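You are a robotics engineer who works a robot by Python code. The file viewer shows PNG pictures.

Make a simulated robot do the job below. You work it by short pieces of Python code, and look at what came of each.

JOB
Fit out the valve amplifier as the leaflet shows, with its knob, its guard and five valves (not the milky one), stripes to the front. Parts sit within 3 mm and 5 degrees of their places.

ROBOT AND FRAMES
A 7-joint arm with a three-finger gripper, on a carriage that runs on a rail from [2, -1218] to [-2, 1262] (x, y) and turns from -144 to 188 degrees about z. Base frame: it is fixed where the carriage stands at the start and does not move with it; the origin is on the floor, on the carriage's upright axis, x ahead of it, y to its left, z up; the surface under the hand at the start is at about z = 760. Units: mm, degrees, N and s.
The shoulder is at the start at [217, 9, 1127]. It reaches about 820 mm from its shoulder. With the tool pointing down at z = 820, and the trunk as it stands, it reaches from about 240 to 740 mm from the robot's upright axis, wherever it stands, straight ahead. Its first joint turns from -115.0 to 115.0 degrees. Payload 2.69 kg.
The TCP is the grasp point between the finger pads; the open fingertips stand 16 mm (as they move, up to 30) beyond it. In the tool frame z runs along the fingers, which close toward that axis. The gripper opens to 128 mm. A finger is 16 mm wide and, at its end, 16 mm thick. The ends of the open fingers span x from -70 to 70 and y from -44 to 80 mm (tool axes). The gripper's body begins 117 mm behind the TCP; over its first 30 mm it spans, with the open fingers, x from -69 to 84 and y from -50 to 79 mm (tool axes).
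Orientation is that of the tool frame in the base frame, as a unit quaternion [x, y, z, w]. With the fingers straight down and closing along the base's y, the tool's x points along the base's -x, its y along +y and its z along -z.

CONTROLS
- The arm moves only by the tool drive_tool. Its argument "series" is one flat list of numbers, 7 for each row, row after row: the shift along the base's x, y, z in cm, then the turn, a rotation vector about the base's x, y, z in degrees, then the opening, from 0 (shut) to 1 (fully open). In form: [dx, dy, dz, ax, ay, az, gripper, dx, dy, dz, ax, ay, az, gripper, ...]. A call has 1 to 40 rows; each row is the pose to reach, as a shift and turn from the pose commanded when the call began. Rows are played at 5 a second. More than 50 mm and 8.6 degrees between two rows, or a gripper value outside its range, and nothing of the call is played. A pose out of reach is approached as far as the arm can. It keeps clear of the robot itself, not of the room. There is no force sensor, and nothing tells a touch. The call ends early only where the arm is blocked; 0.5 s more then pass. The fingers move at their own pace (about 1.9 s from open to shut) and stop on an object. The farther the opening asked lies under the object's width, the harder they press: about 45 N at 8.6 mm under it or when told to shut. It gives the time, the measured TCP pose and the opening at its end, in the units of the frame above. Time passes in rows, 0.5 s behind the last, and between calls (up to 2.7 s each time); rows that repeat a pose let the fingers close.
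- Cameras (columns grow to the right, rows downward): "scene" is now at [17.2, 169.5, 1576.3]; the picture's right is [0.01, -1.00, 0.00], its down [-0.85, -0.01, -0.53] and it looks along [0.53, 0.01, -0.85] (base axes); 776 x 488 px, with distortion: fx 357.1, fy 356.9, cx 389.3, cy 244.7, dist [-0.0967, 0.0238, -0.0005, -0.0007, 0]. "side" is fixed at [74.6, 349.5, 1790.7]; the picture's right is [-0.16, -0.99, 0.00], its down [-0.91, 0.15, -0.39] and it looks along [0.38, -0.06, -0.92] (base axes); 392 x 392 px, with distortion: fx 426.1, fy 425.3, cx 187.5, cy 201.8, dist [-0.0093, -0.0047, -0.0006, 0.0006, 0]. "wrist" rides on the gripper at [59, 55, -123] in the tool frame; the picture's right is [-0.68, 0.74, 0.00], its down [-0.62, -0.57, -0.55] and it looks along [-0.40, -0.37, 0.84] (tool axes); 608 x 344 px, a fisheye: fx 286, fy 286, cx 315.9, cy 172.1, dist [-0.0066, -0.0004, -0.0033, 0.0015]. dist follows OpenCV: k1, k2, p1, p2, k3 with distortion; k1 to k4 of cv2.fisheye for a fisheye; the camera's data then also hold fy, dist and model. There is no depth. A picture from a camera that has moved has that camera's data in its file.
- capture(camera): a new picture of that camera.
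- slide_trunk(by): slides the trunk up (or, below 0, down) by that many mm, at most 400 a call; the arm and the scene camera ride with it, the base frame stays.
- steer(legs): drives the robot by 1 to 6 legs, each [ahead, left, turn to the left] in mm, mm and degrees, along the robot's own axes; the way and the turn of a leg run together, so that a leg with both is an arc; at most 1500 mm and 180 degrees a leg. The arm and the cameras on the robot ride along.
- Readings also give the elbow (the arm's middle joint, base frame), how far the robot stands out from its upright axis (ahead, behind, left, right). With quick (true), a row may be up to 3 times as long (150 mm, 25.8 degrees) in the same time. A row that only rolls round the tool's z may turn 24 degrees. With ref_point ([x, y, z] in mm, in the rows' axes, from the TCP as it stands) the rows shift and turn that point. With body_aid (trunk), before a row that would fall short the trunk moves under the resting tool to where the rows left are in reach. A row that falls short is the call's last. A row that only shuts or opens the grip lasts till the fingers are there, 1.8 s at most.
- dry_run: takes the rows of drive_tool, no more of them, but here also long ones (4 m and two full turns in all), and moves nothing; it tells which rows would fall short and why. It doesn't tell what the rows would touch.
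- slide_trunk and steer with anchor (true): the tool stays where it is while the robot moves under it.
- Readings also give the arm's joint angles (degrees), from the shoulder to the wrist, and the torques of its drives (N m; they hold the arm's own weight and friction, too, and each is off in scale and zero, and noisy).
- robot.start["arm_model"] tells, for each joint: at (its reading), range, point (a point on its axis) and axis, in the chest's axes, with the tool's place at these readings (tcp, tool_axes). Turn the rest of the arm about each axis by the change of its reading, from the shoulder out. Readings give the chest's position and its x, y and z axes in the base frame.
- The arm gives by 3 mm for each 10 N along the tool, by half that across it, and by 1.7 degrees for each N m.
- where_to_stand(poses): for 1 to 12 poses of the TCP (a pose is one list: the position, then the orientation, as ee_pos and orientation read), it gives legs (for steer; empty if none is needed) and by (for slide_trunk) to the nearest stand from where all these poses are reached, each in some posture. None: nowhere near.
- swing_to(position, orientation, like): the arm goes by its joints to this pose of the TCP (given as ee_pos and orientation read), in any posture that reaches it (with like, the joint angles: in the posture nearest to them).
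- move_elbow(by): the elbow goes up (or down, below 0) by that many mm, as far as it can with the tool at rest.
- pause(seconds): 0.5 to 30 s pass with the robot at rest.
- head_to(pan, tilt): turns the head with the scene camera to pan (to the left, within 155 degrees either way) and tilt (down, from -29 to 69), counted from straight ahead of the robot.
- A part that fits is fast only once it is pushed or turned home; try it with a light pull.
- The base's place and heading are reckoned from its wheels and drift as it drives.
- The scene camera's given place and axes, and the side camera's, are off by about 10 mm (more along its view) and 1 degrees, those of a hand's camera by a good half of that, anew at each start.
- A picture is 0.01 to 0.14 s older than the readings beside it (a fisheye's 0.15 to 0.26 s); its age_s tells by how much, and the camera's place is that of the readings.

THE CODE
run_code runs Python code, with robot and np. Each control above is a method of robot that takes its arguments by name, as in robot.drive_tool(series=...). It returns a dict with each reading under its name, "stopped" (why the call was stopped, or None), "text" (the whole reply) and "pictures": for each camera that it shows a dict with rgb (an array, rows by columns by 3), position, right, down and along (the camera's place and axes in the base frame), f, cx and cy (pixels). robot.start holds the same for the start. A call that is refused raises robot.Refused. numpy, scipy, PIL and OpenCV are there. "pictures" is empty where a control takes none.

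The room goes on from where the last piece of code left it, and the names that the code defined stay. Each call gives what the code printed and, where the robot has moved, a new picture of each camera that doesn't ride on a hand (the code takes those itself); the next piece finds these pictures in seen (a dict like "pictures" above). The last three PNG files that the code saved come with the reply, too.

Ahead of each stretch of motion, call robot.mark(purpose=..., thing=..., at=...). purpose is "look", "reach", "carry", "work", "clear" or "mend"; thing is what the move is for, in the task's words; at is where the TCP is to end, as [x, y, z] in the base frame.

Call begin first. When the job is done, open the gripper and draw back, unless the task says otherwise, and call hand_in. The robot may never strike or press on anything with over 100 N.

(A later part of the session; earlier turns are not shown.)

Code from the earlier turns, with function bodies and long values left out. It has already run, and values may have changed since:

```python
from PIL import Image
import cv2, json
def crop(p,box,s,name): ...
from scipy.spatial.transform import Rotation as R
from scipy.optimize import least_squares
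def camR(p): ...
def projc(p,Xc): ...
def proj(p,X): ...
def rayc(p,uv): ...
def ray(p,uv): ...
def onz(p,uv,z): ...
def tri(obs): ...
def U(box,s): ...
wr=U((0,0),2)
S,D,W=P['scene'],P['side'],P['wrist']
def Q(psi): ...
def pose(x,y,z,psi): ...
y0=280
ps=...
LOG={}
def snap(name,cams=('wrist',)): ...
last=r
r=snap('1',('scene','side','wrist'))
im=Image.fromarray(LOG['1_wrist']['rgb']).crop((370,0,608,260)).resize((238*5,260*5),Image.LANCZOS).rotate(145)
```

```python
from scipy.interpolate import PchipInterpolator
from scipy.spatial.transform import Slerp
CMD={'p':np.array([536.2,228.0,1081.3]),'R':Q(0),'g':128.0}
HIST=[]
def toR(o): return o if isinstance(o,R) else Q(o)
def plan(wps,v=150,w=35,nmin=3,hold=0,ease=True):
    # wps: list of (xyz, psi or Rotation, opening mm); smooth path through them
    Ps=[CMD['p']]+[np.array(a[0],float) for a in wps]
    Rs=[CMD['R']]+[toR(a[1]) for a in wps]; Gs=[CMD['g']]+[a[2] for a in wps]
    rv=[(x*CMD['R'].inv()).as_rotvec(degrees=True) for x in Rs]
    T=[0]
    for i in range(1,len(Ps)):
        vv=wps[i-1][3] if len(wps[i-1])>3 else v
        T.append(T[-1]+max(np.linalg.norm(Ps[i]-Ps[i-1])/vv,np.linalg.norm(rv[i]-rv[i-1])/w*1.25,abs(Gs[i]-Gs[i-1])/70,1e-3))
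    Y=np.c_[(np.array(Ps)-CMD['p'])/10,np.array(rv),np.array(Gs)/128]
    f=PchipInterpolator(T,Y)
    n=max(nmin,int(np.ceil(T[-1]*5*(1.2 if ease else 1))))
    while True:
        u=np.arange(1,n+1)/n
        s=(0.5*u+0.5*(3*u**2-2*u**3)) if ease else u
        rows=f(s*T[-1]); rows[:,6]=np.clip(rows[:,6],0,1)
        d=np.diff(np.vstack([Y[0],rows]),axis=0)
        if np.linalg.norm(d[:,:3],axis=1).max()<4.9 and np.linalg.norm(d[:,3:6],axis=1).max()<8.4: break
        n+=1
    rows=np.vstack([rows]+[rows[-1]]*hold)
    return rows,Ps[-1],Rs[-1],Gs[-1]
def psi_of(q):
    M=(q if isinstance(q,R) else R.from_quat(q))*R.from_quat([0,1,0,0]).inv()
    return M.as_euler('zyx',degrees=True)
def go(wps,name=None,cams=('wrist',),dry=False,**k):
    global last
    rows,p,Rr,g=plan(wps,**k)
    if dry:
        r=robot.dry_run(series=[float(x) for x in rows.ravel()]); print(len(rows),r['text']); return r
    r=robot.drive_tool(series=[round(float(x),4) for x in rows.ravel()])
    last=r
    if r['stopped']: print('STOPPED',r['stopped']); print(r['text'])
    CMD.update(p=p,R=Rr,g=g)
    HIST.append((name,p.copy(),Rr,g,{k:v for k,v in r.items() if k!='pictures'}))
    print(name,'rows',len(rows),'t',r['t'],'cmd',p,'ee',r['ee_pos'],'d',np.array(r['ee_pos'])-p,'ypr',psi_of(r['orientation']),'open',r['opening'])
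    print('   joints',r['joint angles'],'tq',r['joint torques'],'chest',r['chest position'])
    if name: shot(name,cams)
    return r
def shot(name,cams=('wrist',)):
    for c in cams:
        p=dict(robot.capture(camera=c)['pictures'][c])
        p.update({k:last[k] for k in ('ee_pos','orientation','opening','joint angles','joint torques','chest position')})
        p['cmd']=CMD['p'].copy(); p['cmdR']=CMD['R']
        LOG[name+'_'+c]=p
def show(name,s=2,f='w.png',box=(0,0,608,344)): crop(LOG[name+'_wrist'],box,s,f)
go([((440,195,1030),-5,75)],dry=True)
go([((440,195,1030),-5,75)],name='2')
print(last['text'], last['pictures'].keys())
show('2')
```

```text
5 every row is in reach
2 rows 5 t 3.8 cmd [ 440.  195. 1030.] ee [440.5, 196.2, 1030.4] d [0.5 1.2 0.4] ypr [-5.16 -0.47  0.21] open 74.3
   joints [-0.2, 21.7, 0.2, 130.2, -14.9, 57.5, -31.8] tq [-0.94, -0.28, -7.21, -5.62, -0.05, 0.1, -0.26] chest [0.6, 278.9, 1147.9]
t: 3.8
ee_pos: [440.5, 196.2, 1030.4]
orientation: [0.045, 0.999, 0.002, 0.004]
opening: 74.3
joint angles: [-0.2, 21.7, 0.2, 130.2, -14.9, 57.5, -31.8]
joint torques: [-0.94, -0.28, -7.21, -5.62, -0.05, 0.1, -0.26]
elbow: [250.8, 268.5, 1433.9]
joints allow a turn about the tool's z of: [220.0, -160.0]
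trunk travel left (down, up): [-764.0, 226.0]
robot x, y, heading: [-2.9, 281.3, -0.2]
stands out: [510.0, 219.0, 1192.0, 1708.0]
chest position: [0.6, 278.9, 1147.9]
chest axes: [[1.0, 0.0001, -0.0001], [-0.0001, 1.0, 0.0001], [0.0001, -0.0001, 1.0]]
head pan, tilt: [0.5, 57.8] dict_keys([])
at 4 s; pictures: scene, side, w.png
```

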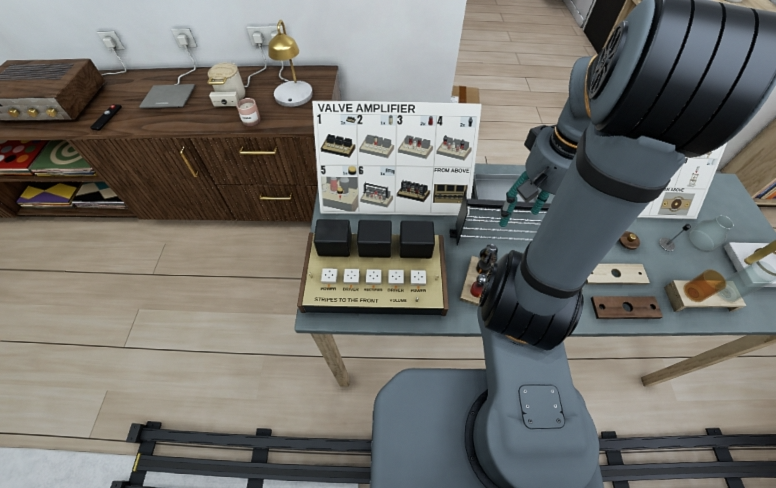

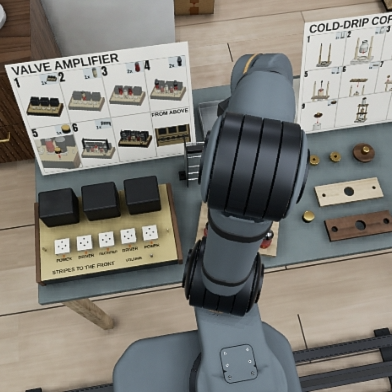

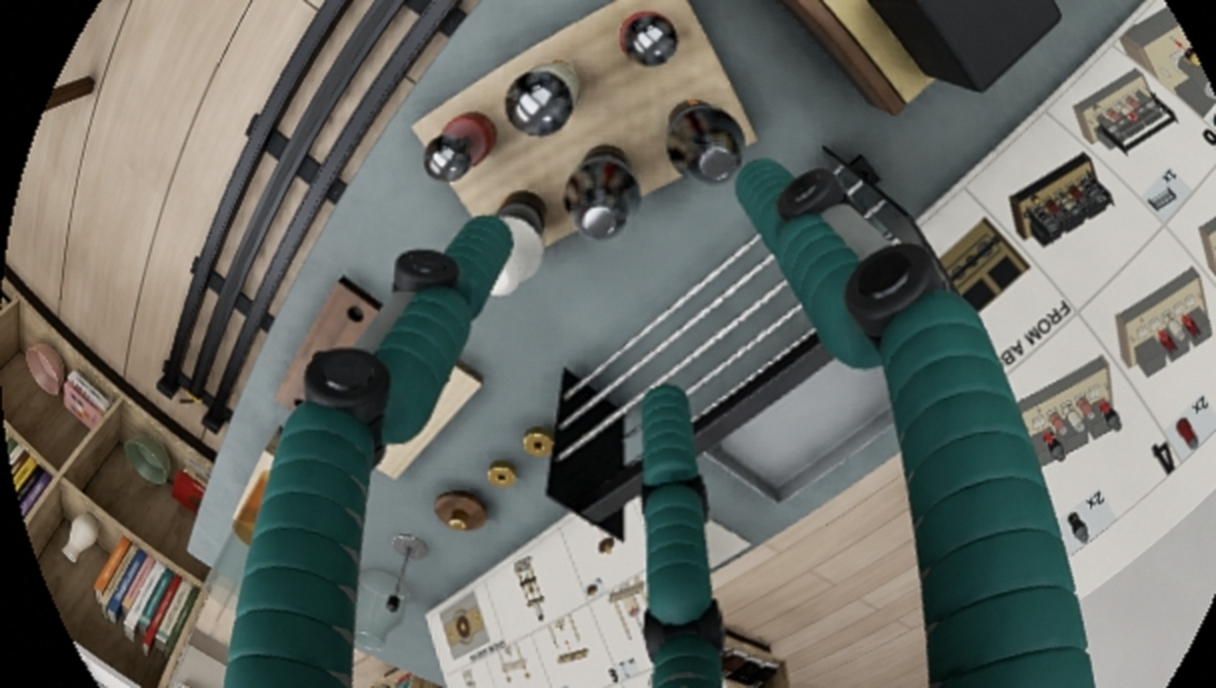

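```python
W1,W2=LOG['1_wrist'],LOG['2_wrist']
for nm,a,b in [('re',(414,19),(539,102)),('dr2',(345,67),(448,158)),('pw1top',(560,62),(716,163)),('pw2top',(453,110),(600,221)),('rackBL',(629,68),(757,138)),('nut1',(394,390),(538,442)),('gTR',(476,437),(623,540)),('gFRb',(456,286),(566,367)),('gFLb',(699,80),(825,147))]:
    print(nm,tri([(W1,wr(*a)),(W2,wr(*b))]))
go([((385,175,950),-25,55)],dry=True)
go([((385,175,950),-25,55),((385,175,830),-25,55),((385,175,930),-25,55),((410,491,960),30,55),((410,491,880),30,55)],dry=True)
show('2',5,'w.png',(190,0,400,150))
```

```text
re (array([380.84, 188.48, 849.92]), [array([-0.1,  0.2]), array([ 0.1, -0.2])])
dr2 (array([359.45, 127.46, 837.71]), [array([-0.5,  0.6]), array([ 0.5, -0.7])])
pw1top (array([470.08, 230.32, 862.62]), [array([-1.5,  1.9]), array([ 1.5, -2.2])])
pw2top (array([444.15, 168.56, 876.86]), [array([-1.3,  1.5]), array([ 1.3, -1.8])])
rackBL (array([506.92, 252.3 , 765.96]), [array([-0.3,  0.4]), array([ 0.3, -0.5])])
nut1 (array([540.64, -32.65, 843.78]), [array([  4.5, -11.3]), array([-3.6, 12.3])])
gTR (array([608.36,   1.05, 897.39]), [array([-0.7,  0.7]), array([ 0.6, -0.8])])
gFRb (array([540.15,  -0.26, 743.41]), [array([-0.2,  0.2]), array([ 0.2, -0.2])])
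gFLb (array([550.53, 284.97, 756.47]), [array([-0.5,  0.7]), array([ 0.5, -0.7])])
5 every row is in reach
30 every row is in reach
at 4 s; pictures: scene, side, w.png
```

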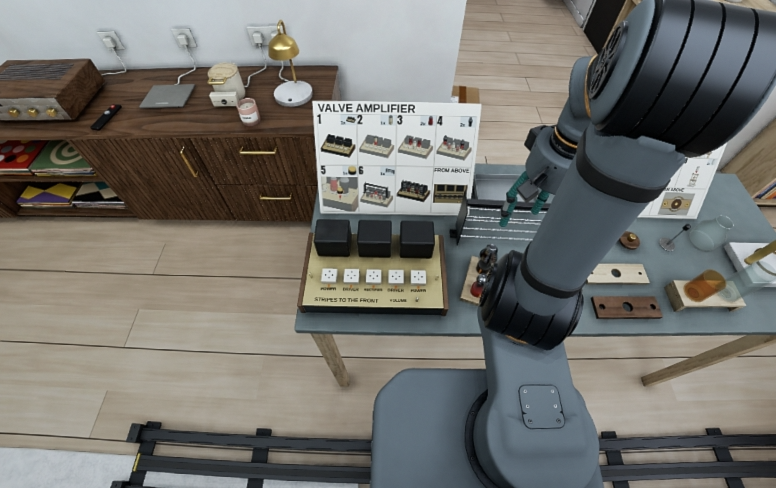

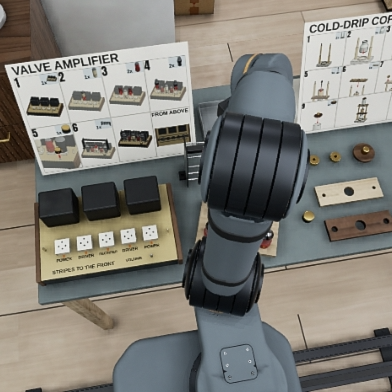

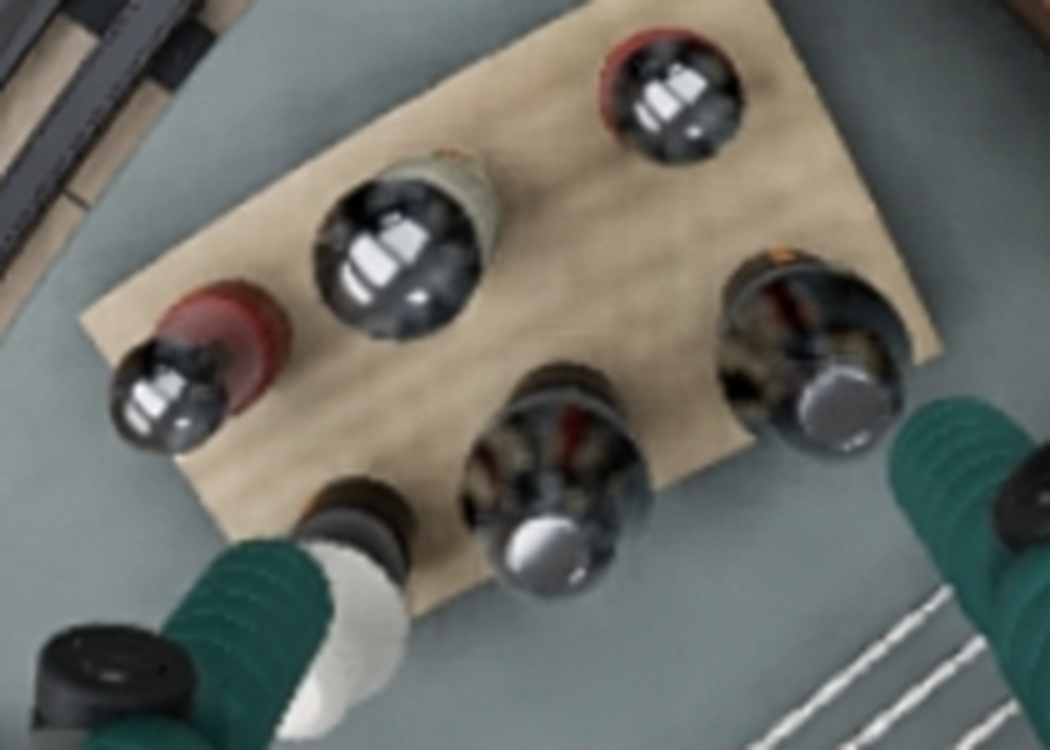

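```python
robot.mark(purpose='reach',thing='rectifier valve',at=[381,187,835])
go([((381,187,945),-25,55)],name='3',cams=('wrist','scene','side'))
show('3'); show('3',6,'a.png',(200,10,420,190))
```

```text
3 rows 5 t 5.3 cmd [381. 187. 945.] ee [380.2, 186.5, 944.5] d [-0.8 -0.5 -0.5] ypr [-25.18  -0.47   0.01] open 55.4
   joints [-9.7, 45.8, 9.0, 147.9, -6.2, 26.4, -18.1] tq [-1.0, 0.12, -7.32, -3.39, -0.03, 0.02, -0.31] chest [0.4, 278.4, 1147.1]
at 5 s; pictures: scene, side, w.png, a.png
```

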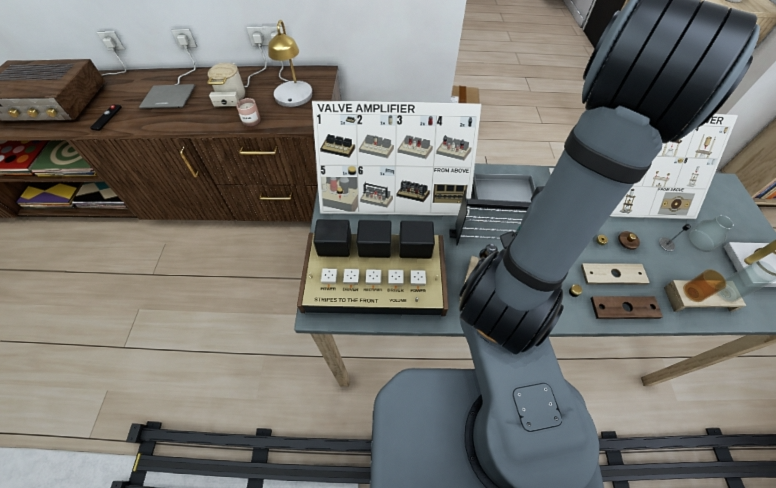

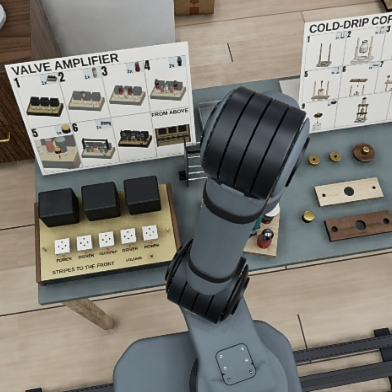

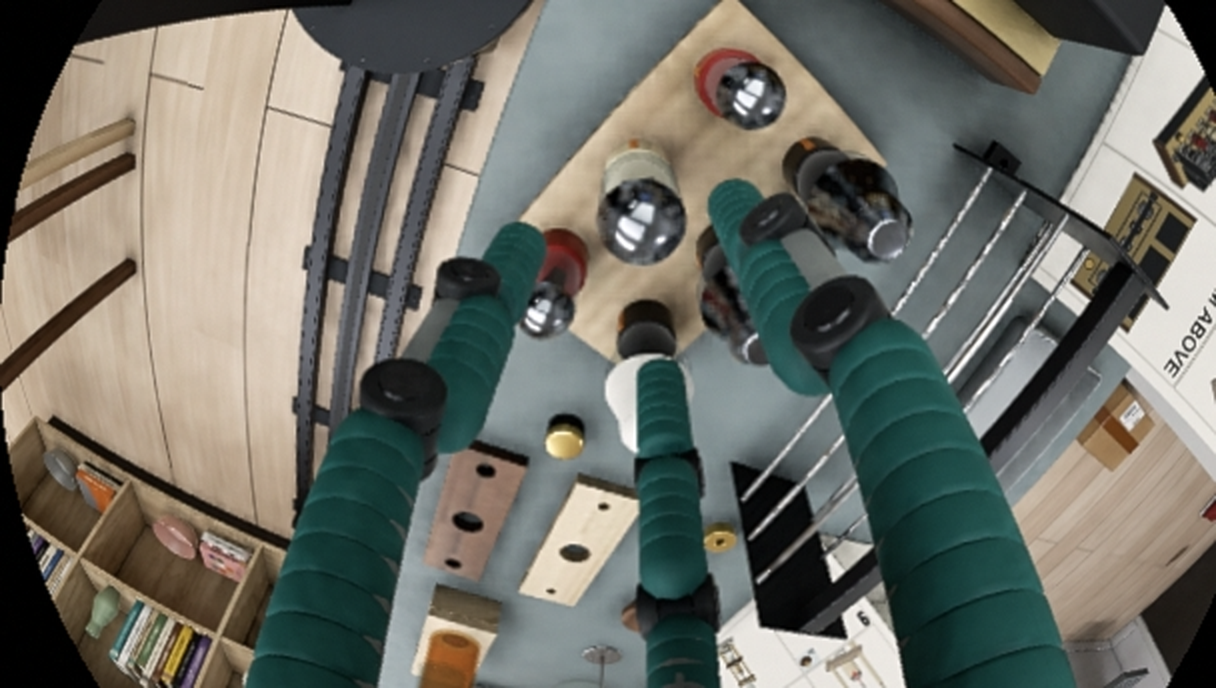

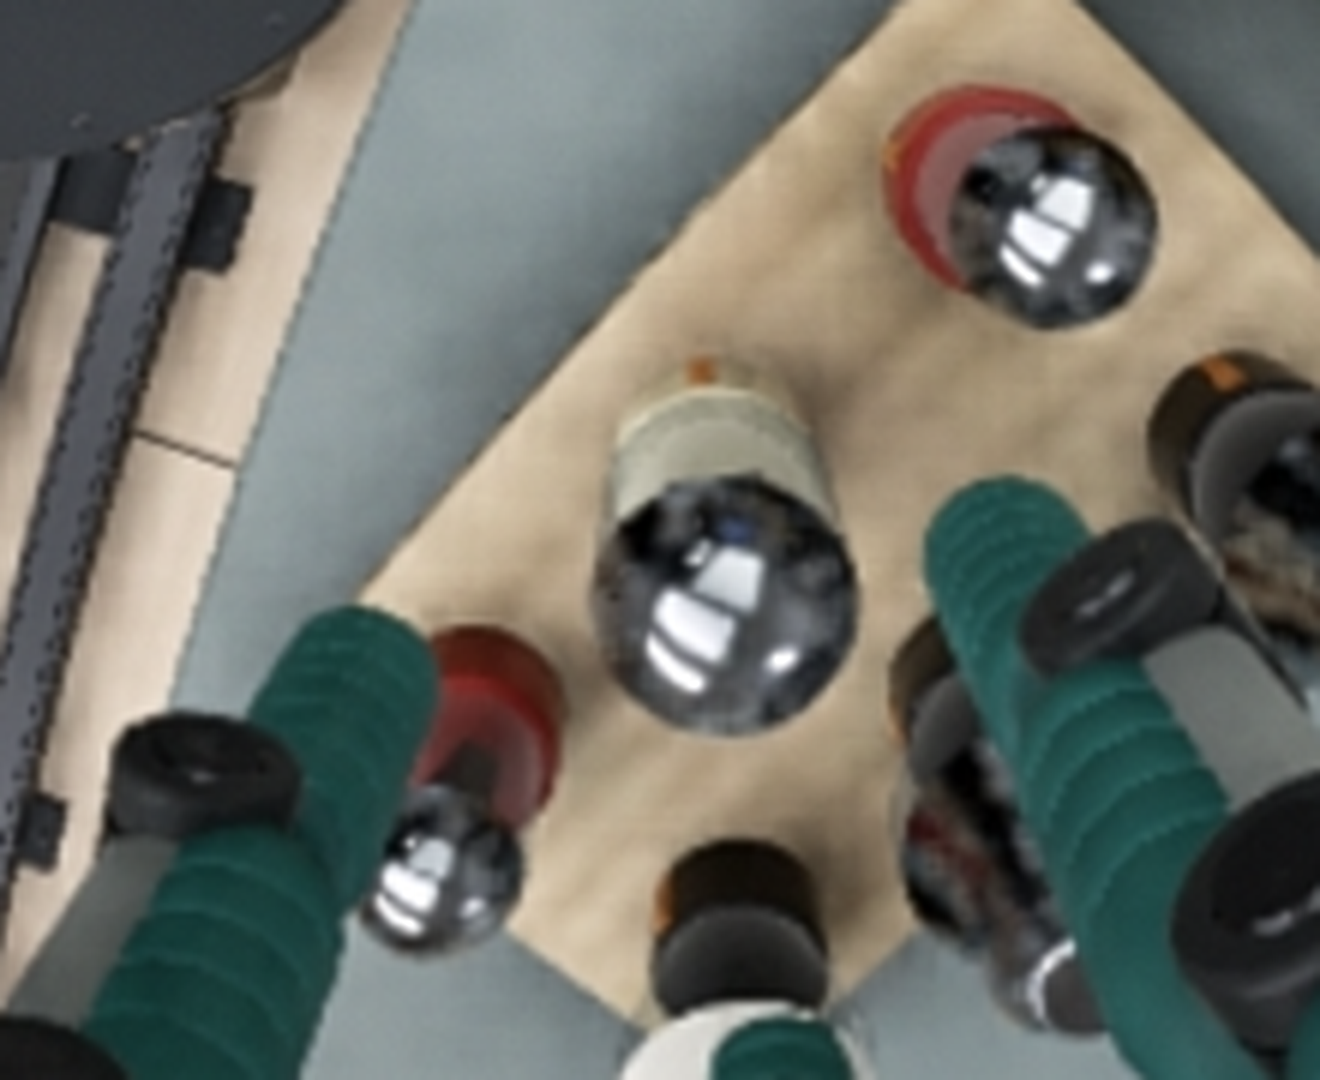

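```python
def tile(items,s,f,cols=3):
    ims=[]
    for p,box in items:
        im=Image.fromarray(p['rgb']).crop(box); ims.append(im.resize((int(im.width*s),int(im.height*s)),Image.BICUBIC))
    w=max(i.width for i in ims);h=max(i.height for i in ims)
    o=Image.new('RGB',(w*cols,h*((len(ims)+cols-1)//cols)))
    for i,im in enumerate(ims): o.paste(im,((i%cols)*w,(i//cols)*h))
    o.save(f)
W3=LOG['3_wrist']
def bx(x,y,h=30): return (int(x-h),int(y-h),int(x+h),int(y+h))
tips={'1':[(188,120),(432,72),(340,250)],'2':[(238,125),(385,95),(333,208)],'3':[(256,128),(370,105),(331,195)]}
tile([(LOG[k+'_wrist'],bx(*t)) for k in tips for t in tips[k]],7,'a.png')
for k in '0123':
    p=LOG[k+'_wrist']; Rt=R.from_quat(p['orientation']).as_matrix()
    print(k,Rt.T@(p['position']-p['ee_pos']),(camR(p)@Rt).round(4).tolist())
```

```text
0 [  60.35   55.15 -126.41] [[-0.6782, 0.7348, 0.0014], [-0.6146, -0.5662, -0.5493], [-0.4028, -0.3735, 0.8356]]
1 [  58.45   55.95 -125.71] [[-0.6771, 0.7359, 0.0029], [-0.6167, -0.5652, -0.5479], [-0.4016, -0.3728, 0.8365]]
2 [  60.88   53.89 -123.95] [[-0.6778, 0.7353, 0.001], [-0.615, -0.5662, -0.5488], [-0.403, -0.3726, 0.836]]
3 [  58.17   54.45 -124.83] [[-0.677, 0.736, 0.0018], [-0.6166, -0.5658, -0.5474], [-0.4019, -0.3717, 0.8369]]
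at 5 s; pictures: a.png
```

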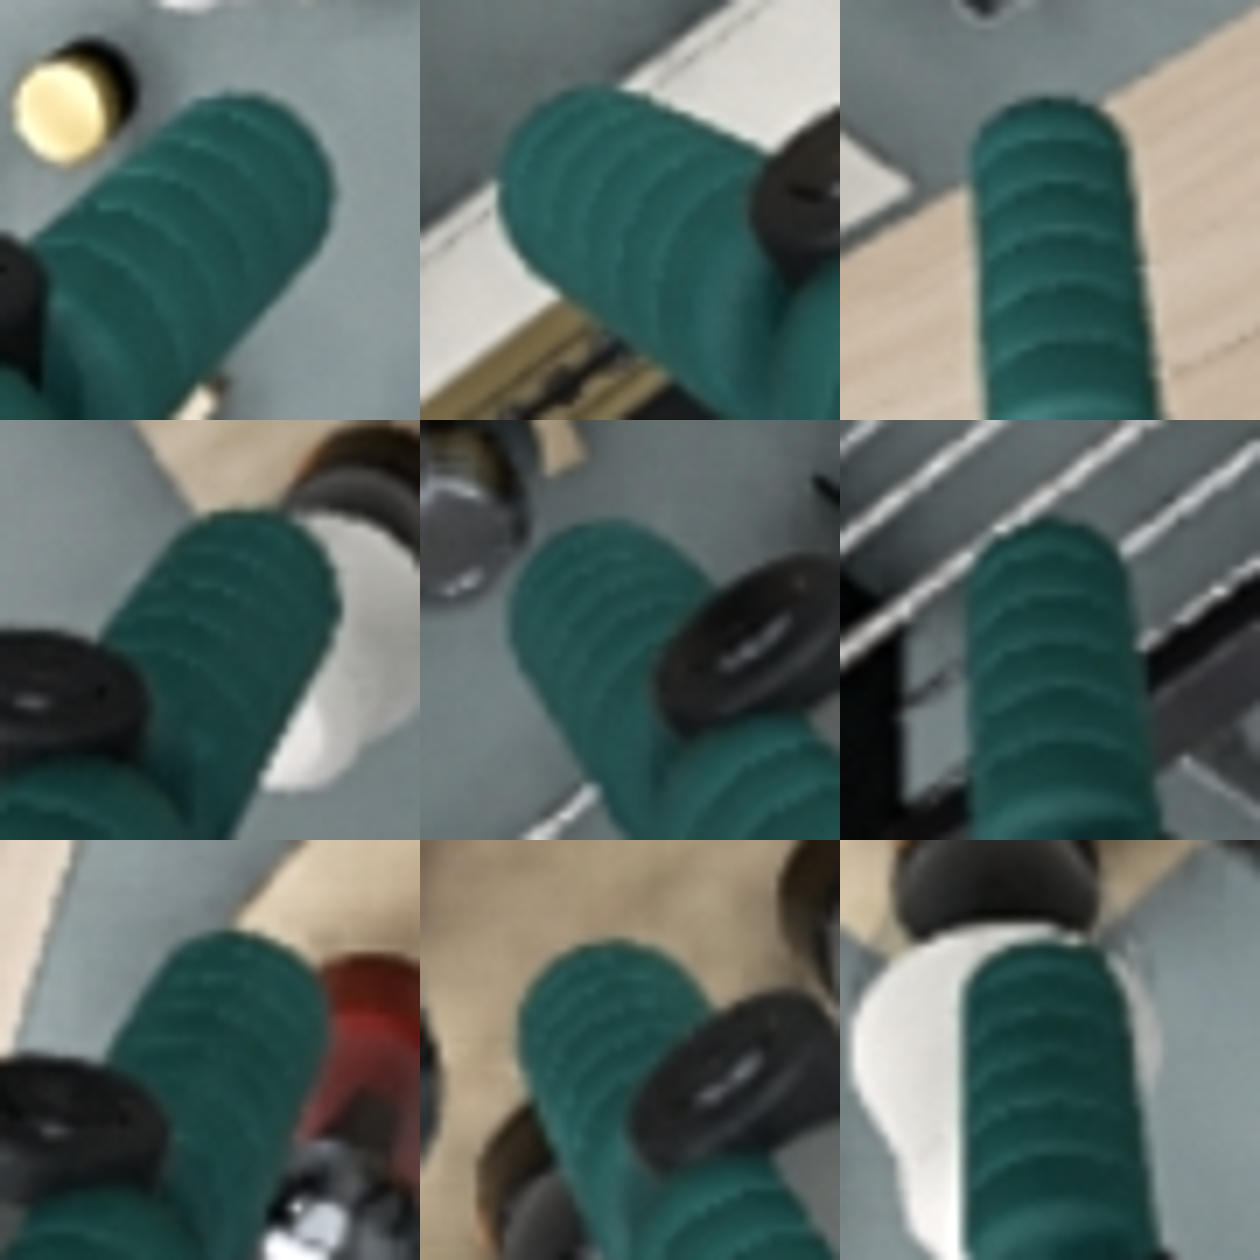

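```python
from scipy.ndimage import map_coordinates, gaussian_filter
from scipy.spatial import ConvexHull
from PIL import ImageDraw
Rm0=np.mean([camR(LOG[k+'_wrist'])@R.from_quat(LOG[k+'_wrist']['orientation']).as_matrix() for k in '0123'],axis=0)
u_,s_,v_=np.linalg.svd(Rm0); Rm0=u_@v_   # tool->cam
tm0=np.array([59.3,54.9,-125.0])
def mount(m): return Rm0@R.from_rotvec(np.radians(m[3:6])).as_matrix(), tm0+m[:3]
def projtool(X,m,p=W):
    Rm,tm=mount(m); return projc(p,(np.atleast_2d(X)-tm)@Rm.T)
ang=np.linspace(0,2*np.pi,72,endpoint=False)
def rev(prof,c=(0,0,0),Rr=None):
    X=np.vstack([np.c_[r*np.cos(ang),r*np.sin(ang),np.full_like(ang,z)] for r,z in prof])
    if Rr is not None: X=X@Rr.T
    return X+np.array(c)
def hullpts(uv,step=1.2):
    H=ConvexHull(uv); V=uv[H.vertices]; V=np.vstack([V,V[:1]])
    L=np.r_[0,np.cumsum(np.linalg.norm(np.diff(V,axis=0),axis=1))]
    s=np.arange(0,L[-1],step); pts=np.c_[np.interp(s,L,V[:,0]),np.interp(s,L,V[:,1])]
    t=np.roll(pts,-1,0)-np.roll(pts,1,0); t/=np.linalg.norm(t,axis=1)[:,None]
    return pts,np.c_[t[:,1],-t[:,0]]
def sdist(uv,pts):
    E=ConvexHull(uv).equations; return (pts@E[:,:2].T+E[:,2]).max(1)
def samp(img,xy):
    if img.ndim==2: return map_coordinates(img,[xy[...,1],xy[...,0]],order=3,mode='nearest')[...,None]
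    return np.stack([map_coordinates(img[...,c],[xy[...,1],xy[...,0]],order=3,mode='nearest') for c in range(img.shape[2])],-1)
def edges(img,pts,nrm,w=3,sign=0):
    s=np.arange(-w-1.5,w+1.51,0.25)
    I=samp(img,pts[:,None,:]+s[None,:,None]*nrm[:,None,:])
    g=(I[:,4:]-I[:,:-4]); sm=s[2:-2]
    g=np.linalg.norm(g,axis=2) if sign==0 else np.maximum(sign*g.mean(2),0)
    ok=np.abs(sm)<=w; gi=np.where(ok,g,0); i=gi.argmax(1); out=np.zeros(len(pts)); st=gi.max(1)
    for j in range(len(pts)):
        a=max(i[j]-4,0); b=i[j]+5; ww=np.maximum(g[j,a:b]-0.4*st[j],0); out[j]=(ww*sm[a:b]).sum()/max(ww.sum(),1e-9)
    return pts+out[:,None]*nrm,st
def overlay(p,box,s,f,curves=(),dots=(),ret=False,gain=1.0):
    a=p['rgb'] if gain==1 else (255*(p['rgb']/255.)**(1/gain)).astype(np.uint8)
    im=Image.fromarray(a).crop(box); im=im.resize((int(im.width*s),int(im.height*s)),Image.BICUBIC); d=ImageDraw.Draw(im)
    T=lambda q:(np.atleast_2d(q)-np.array(box[:2])+.5)*s-.5
    for c in curves: d.line([tuple(x) for x in T(c)],fill=(255,0,255),width=1)
    for i,c in enumerate(dots):
        for x,y in T(c): d.ellipse([x-1.5,y-1.5,x+1.5,y+1.5],fill=[(255,255,0),(0,255,255),(255,0,0),(0,255,0)][i%4])
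    if ret: return im
    im.save(f)
def mosaic(ims,f,cols=3):
    w=max(i.width for i in ims);h=max(i.height for i in ims)
    o=Image.new('RGB',(w*cols,h*((len(ims)+cols-1)//cols)))
    for i,im in enumerate(ims): o.paste(im,((i%cols)*w,(i//cols)*h))
    o.save(f)
def finger(a,r,zt,rho=8,tilt=0,rnd=2.0,L=30):
    prof=[(rho,-L),(rho,-rnd),(rho-0.3*rnd,-0.3*rnd),(rho-rnd,0)]
    Rz=R.from_euler('z',a,degrees=True).as_matrix()
    return rev(prof,Rz@np.array([r,0,zt]),Rz@R.from_euler('y',tilt,degrees=True).as_matrix())
FA=[-30,90,210]
m=np.zeros(6); ims=[]
for k,zt in zip('123',(16,27,29)):
    p=LOG[k+'_wrist']
    for a,t in zip(FA,tips[k]):
        pts,n=hullpts(projtool(finger(a,p['opening']/2+8,zt),m))
        ims.append(overlay(p,bx(*t),7,None,[pts],ret=True))
mosaic(ims,'a.png')
```

```text
at 5 s; pictures: a.png
```

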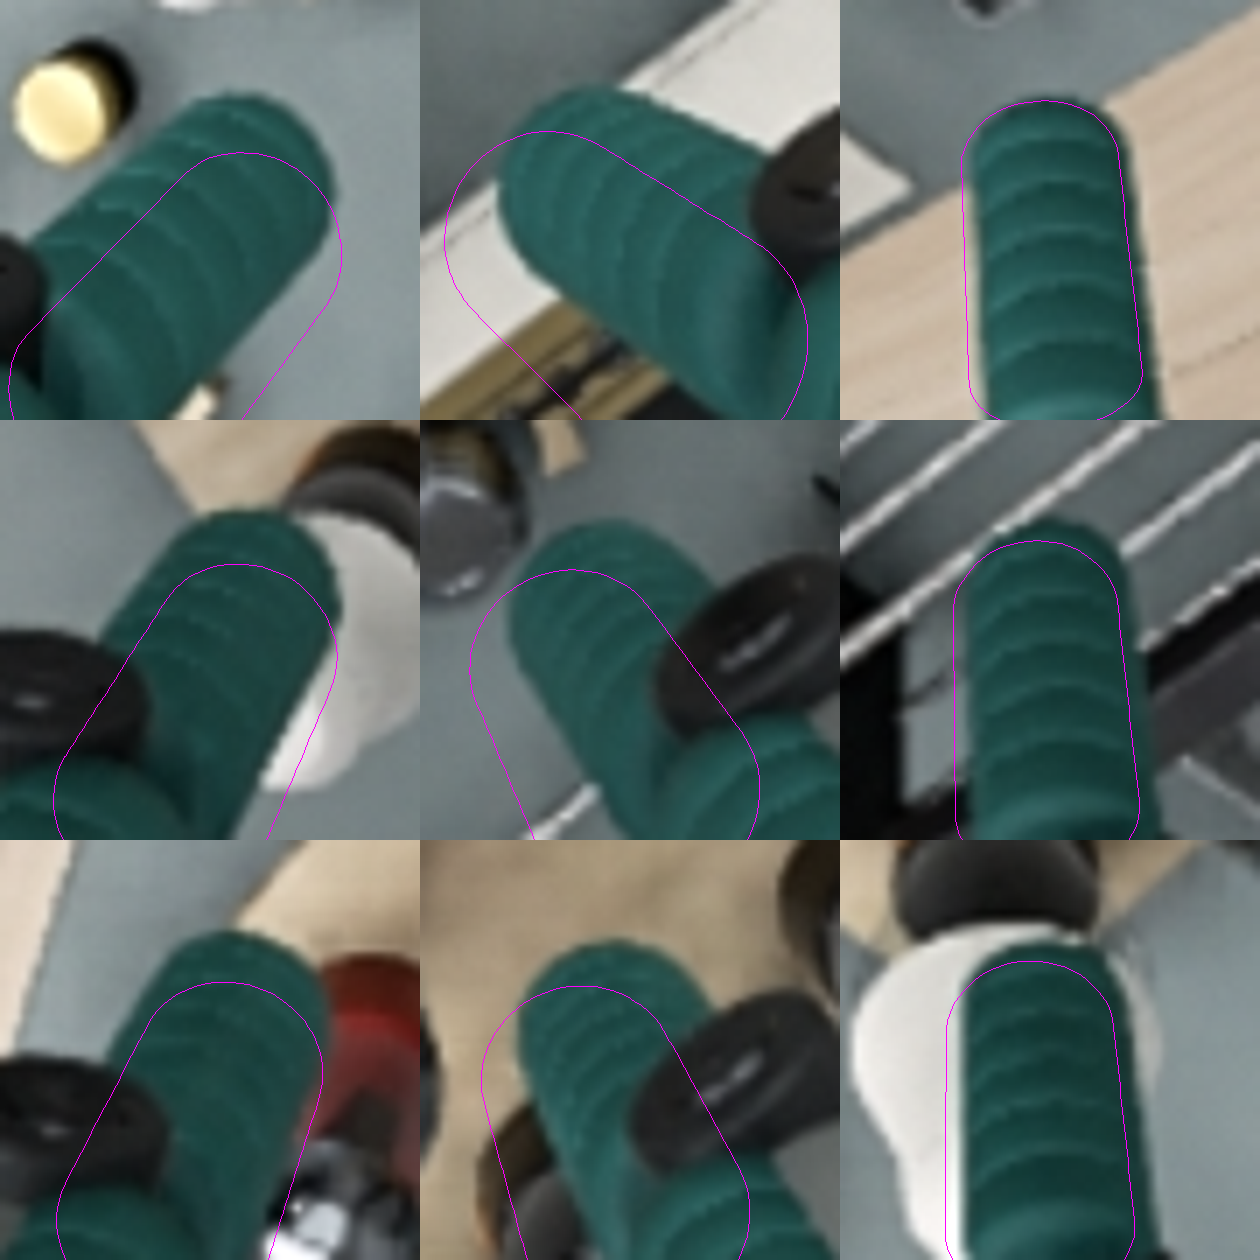

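```python
seeds=[[(50,232),(120,165),(185,112),(235,93),(285,107),(322,150),(333,200),(315,252),(265,308),(215,360)],
[(630,378),(580,328),(520,262),(499,195),(515,135),(555,97),(600,87),(660,102),(745,143)],
[(982,350),(977,250),(971,160),(985,125),(1020,102),(1060,97),(1100,110),(1125,145),(1138,250),(1150,350)],
[(115,628),(160,565),(200,523),(245,510),(295,523),(330,565),(338,610),(318,675),(270,765)],
[(595,778),(555,720),(520,665),(508,615),(525,560),(565,528),(615,520),(665,537),(700,572)],
[(972,780),(968,680),(968,590),(980,552),(1010,527),(1050,520),(1095,533),(1122,570),(1135,660),(1148,770)],
[(118,1045),(150,985),(185,945),(230,930),(280,943),(315,980),(328,1025),(315,1080),(290,1145)],
[(580,1195),(550,1125),(524,1060),(519,1015),(537,972),(575,945),(620,940),(665,957),(697,990)],
[(965,1190),(963,1100),(963,1010),(975,975),(1005,950),(1045,943),(1090,955),(1118,990),(1132,1090),(1143,1190)]]
def seedline(pl,step=1.2):
    V=np.array(pl,float); L=np.r_[0,np.cumsum(np.linalg.norm(np.diff(V,axis=0),axis=1))]
    s=np.arange(0,L[-1],step); pts=np.c_[np.interp(s,L,V[:,0]),np.interp(s,L,V[:,1])]
    t=np.gradient(gaussian_filter(pts,(2,0),mode='nearest'),axis=0); t/=np.linalg.norm(t,axis=1)[:,None]
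    return pts,np.c_[t[:,1],-t[:,0]]
FE=[]
i=0
for k in '123':
    p=LOG[k+'_wrist']
    for a,t in zip(FA,tips[k]):
        u=U(bx(*t),7); pl=[u(x-(i%3)*420,y-(i//3)*420) for x,y in seeds[i]]; i+=1
        pts,n=seedline(pl); e,st=edges(p['rgb'].astype(float),pts,n,w=1.5)
        FE.append((k,a,t,e))
def fres(m,fp,split=False):
    out=[]
    for k,a,t,e in FE:
        j=int(k)-1; p=LOG[k+'_wrist']
        out.append(sdist(projtool(finger(a,p['opening']/2+fp[6+j],fp[j],fp[9],fp[3+j],fp[10],L=45),m),e))
    return out if split else np.concatenate(out)
def f(x): 
    return np.r_[fres(x[:6],x[6:])/0.5,x[:3]/5,x[3:6]/0.6,(x[6]-16)/0.3,(x[12:15]-8)/2]
x0=np.r_[np.zeros(6),16,27,29,0,0,0,8,8,8,8,2]
s=least_squares(f,x0,loss='soft_l1',diff_step=None,x_scale=1.0)
print(s.x, np.std(fres(s.x[:6],s.x[6:]))); print(np.sqrt(np.diag(np.linalg.inv(s.jac.T@s.jac))))
m=s.x[:6]; fp=s.x[6:]; ims=[]
for k,a,t,e in FE:
    j=int(k)-1;p=LOG[k+'_wrist']
    ims.append(overlay(p,bx(*t),7,None,[hullpts(projtool(finger(a,p['opening']/2+fp[6+j],fp[j],fp[9],fp[3+j],fp[10],L=45),m))[0]],[e],ret=True))
mosaic(ims,'a.png')
```

```text
[-2.4  -5.43  1.36  0.2  -0.39  0.83 16.   28.48 29.88 -1.25 -1.51 -1.48  8.78  8.69  8.45  7.97  2.2 ] 0.4968612527677344
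[1.16 1.05 2.77 0.15 0.12 0.04 0.3  0.43 0.45 0.37 0.27 0.32 1.42 0.89 0.71 0.16 0.65]
at 5 s; pictures: a.png
```

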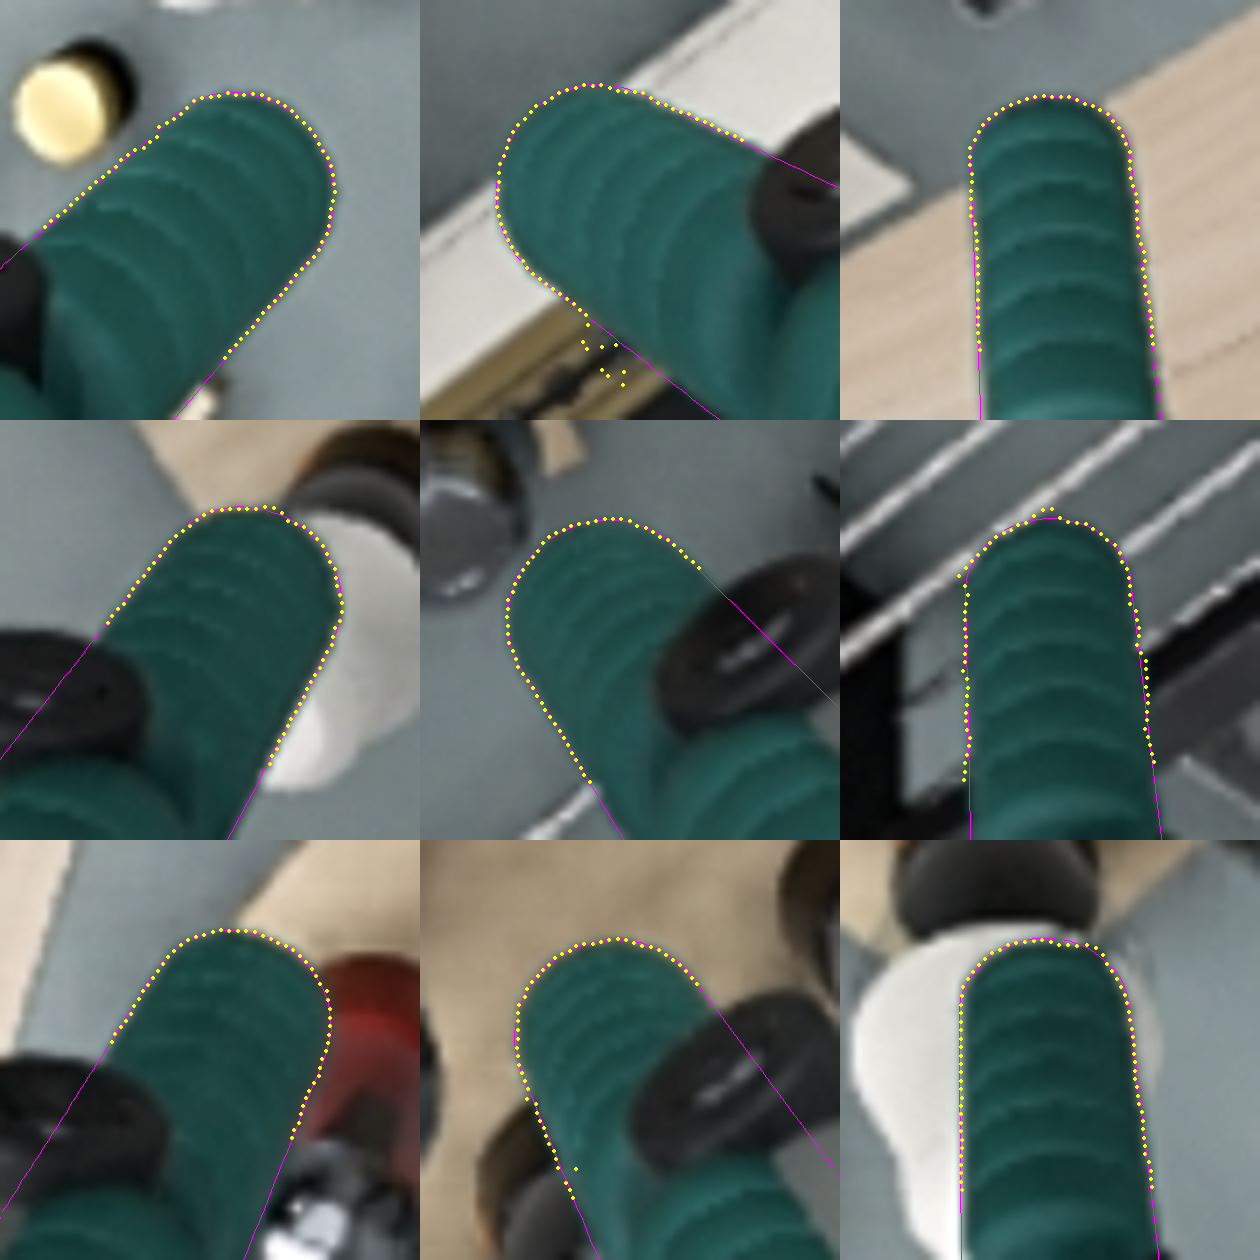

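```python
M={'m':m.copy()}
def toolpose(p):
    # average of the readings of the tool pose
    Ra=R.from_matrix(camR(p).T@Rm0); Rb=R.from_quat(p['orientation'])
    Rt=R.concatenate([Ra,Ra,Rb]).mean()
    pa=p['position']-Rt.apply(tm0)
    return (pa+np.array(p['ee_pos']))/2,Rt
def wcam(p,m=None,d=None):
    if m is None: m=M['m']
    if d is None: d=p.get('d',np.zeros(6))
    if 'tp' not in p: p['tp']=toolpose(p)
    t,Rt=p['tp']; Rt=R.from_rotvec(np.radians(d[3:6])).as_matrix()@Rt.as_matrix(); t=t+d[:3]
    Rm,tm=mount(m); C=Rm@Rt.T
    q={k:p[k] for k in ('f','fy','cx','cy','dist','model','rgb')}
    q.update(position=t+Rt@tm,right=C[0],down=C[1],along=C[2],tcp=t,Rt=Rt); return q
def ortho(c,x0,x1,y0,y1,z,s,gain=1):
    xs=np.arange(x1,x0,-1/s); ys=np.arange(y1,y0,-1/s)
    Y,X=np.meshgrid(ys,xs); uv=proj(c,np.c_[X.ravel(),Y.ravel(),np.full(X.size,z)]).astype(np.float32)
    o=cv2.remap(c['rgb'],uv[:,0].reshape(X.shape),uv[:,1].reshape(X.shape),cv2.INTER_CUBIC)
    return o if gain==1 else (255*(o/255.)**(1/gain)).astype(np.uint8)
mosaic([Image.fromarray(ortho(wcam(LOG[k+'_wrist']),300,700,-250,350,760,1.3)) for k in '0123'],'a.png',2)
for k in '0123': print(LOG[k+'_wrist']['tp'][0],LOG[k+'_wrist']['ee_pos'],psi_of(LOG[k+'_wrist']['tp'][1]))
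```

```text
[ 536.    -51.52 1081.44] [536.5, -51.6, 1080.7] [-0.04 -0.16  0.1 ]
[ 536.39  228.42 1082.04] [536.0, 227.9, 1081.7] [ 0.02 -0.07  0.1 ]
[ 439.7   195.77 1029.88] [440.5, 196.2, 1030.4] [-5.17 -0.5   0.21]
[380.62 186.11 944.39] [380.2, 186.5, 944.5] [-25.15  -0.45   0.05]
at 5 s; pictures: a.png
```

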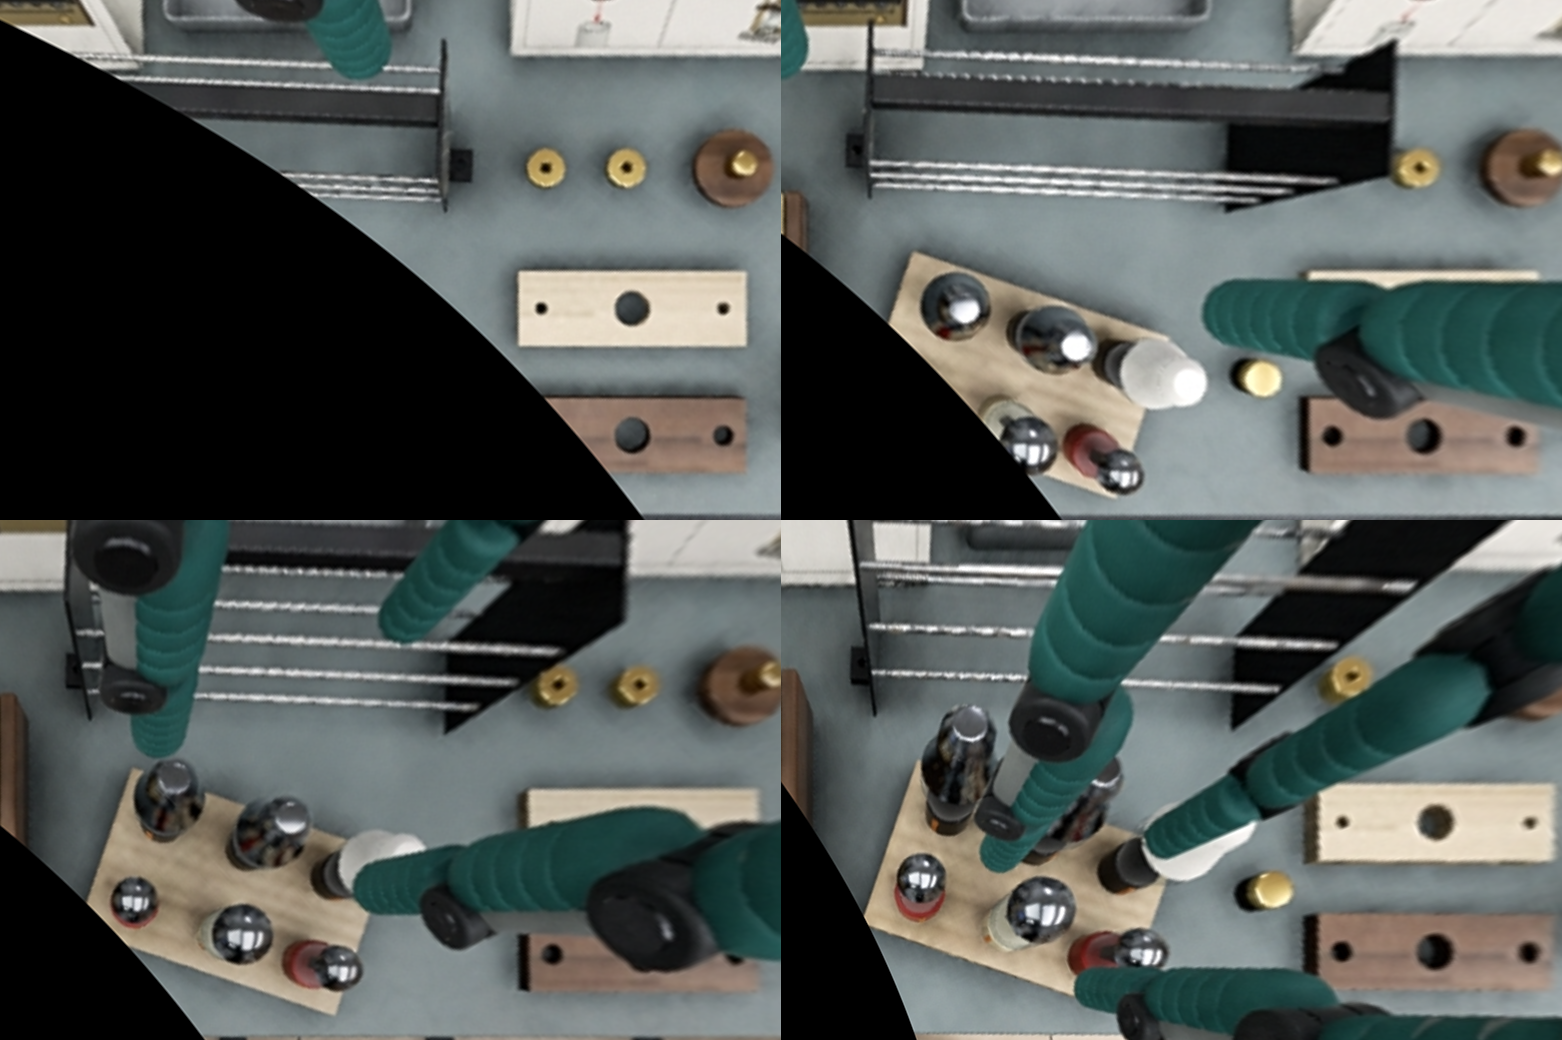

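```python
PT={'hA':(462,-65,768),'hC':(463,-205,768),'hD':(364,-70,768),'hE':(365,-204,768),'n1':(571,-70,768),'n2':(571,-132,768),'rBL':(506,249,765),'rFL':(392,283,765),'rFR':(323,90,765),'gL':(548,282,755),'gR':(537,5,755)}
ims=[];idx=[]
for k in '0123':
    c=wcam(LOG[k+'_wrist'])
    for n,X in PT.items():
        uv=proj(c,X)[0]
        if 8<uv[0]<600 and 3<uv[1]<338:
            b=bx(uv[0],uv[1],9); im=overlay(c,b,10,None,ret=True); ImageDraw.Draw(im).text((2,2),f'{len(ims)} {k} {n}',fill=(255,0,0)); ims.append(im); idx.append((k,n,b))
mosaic(ims,'a.png',7)
```

```text
at 5 s; pictures: a.png
```

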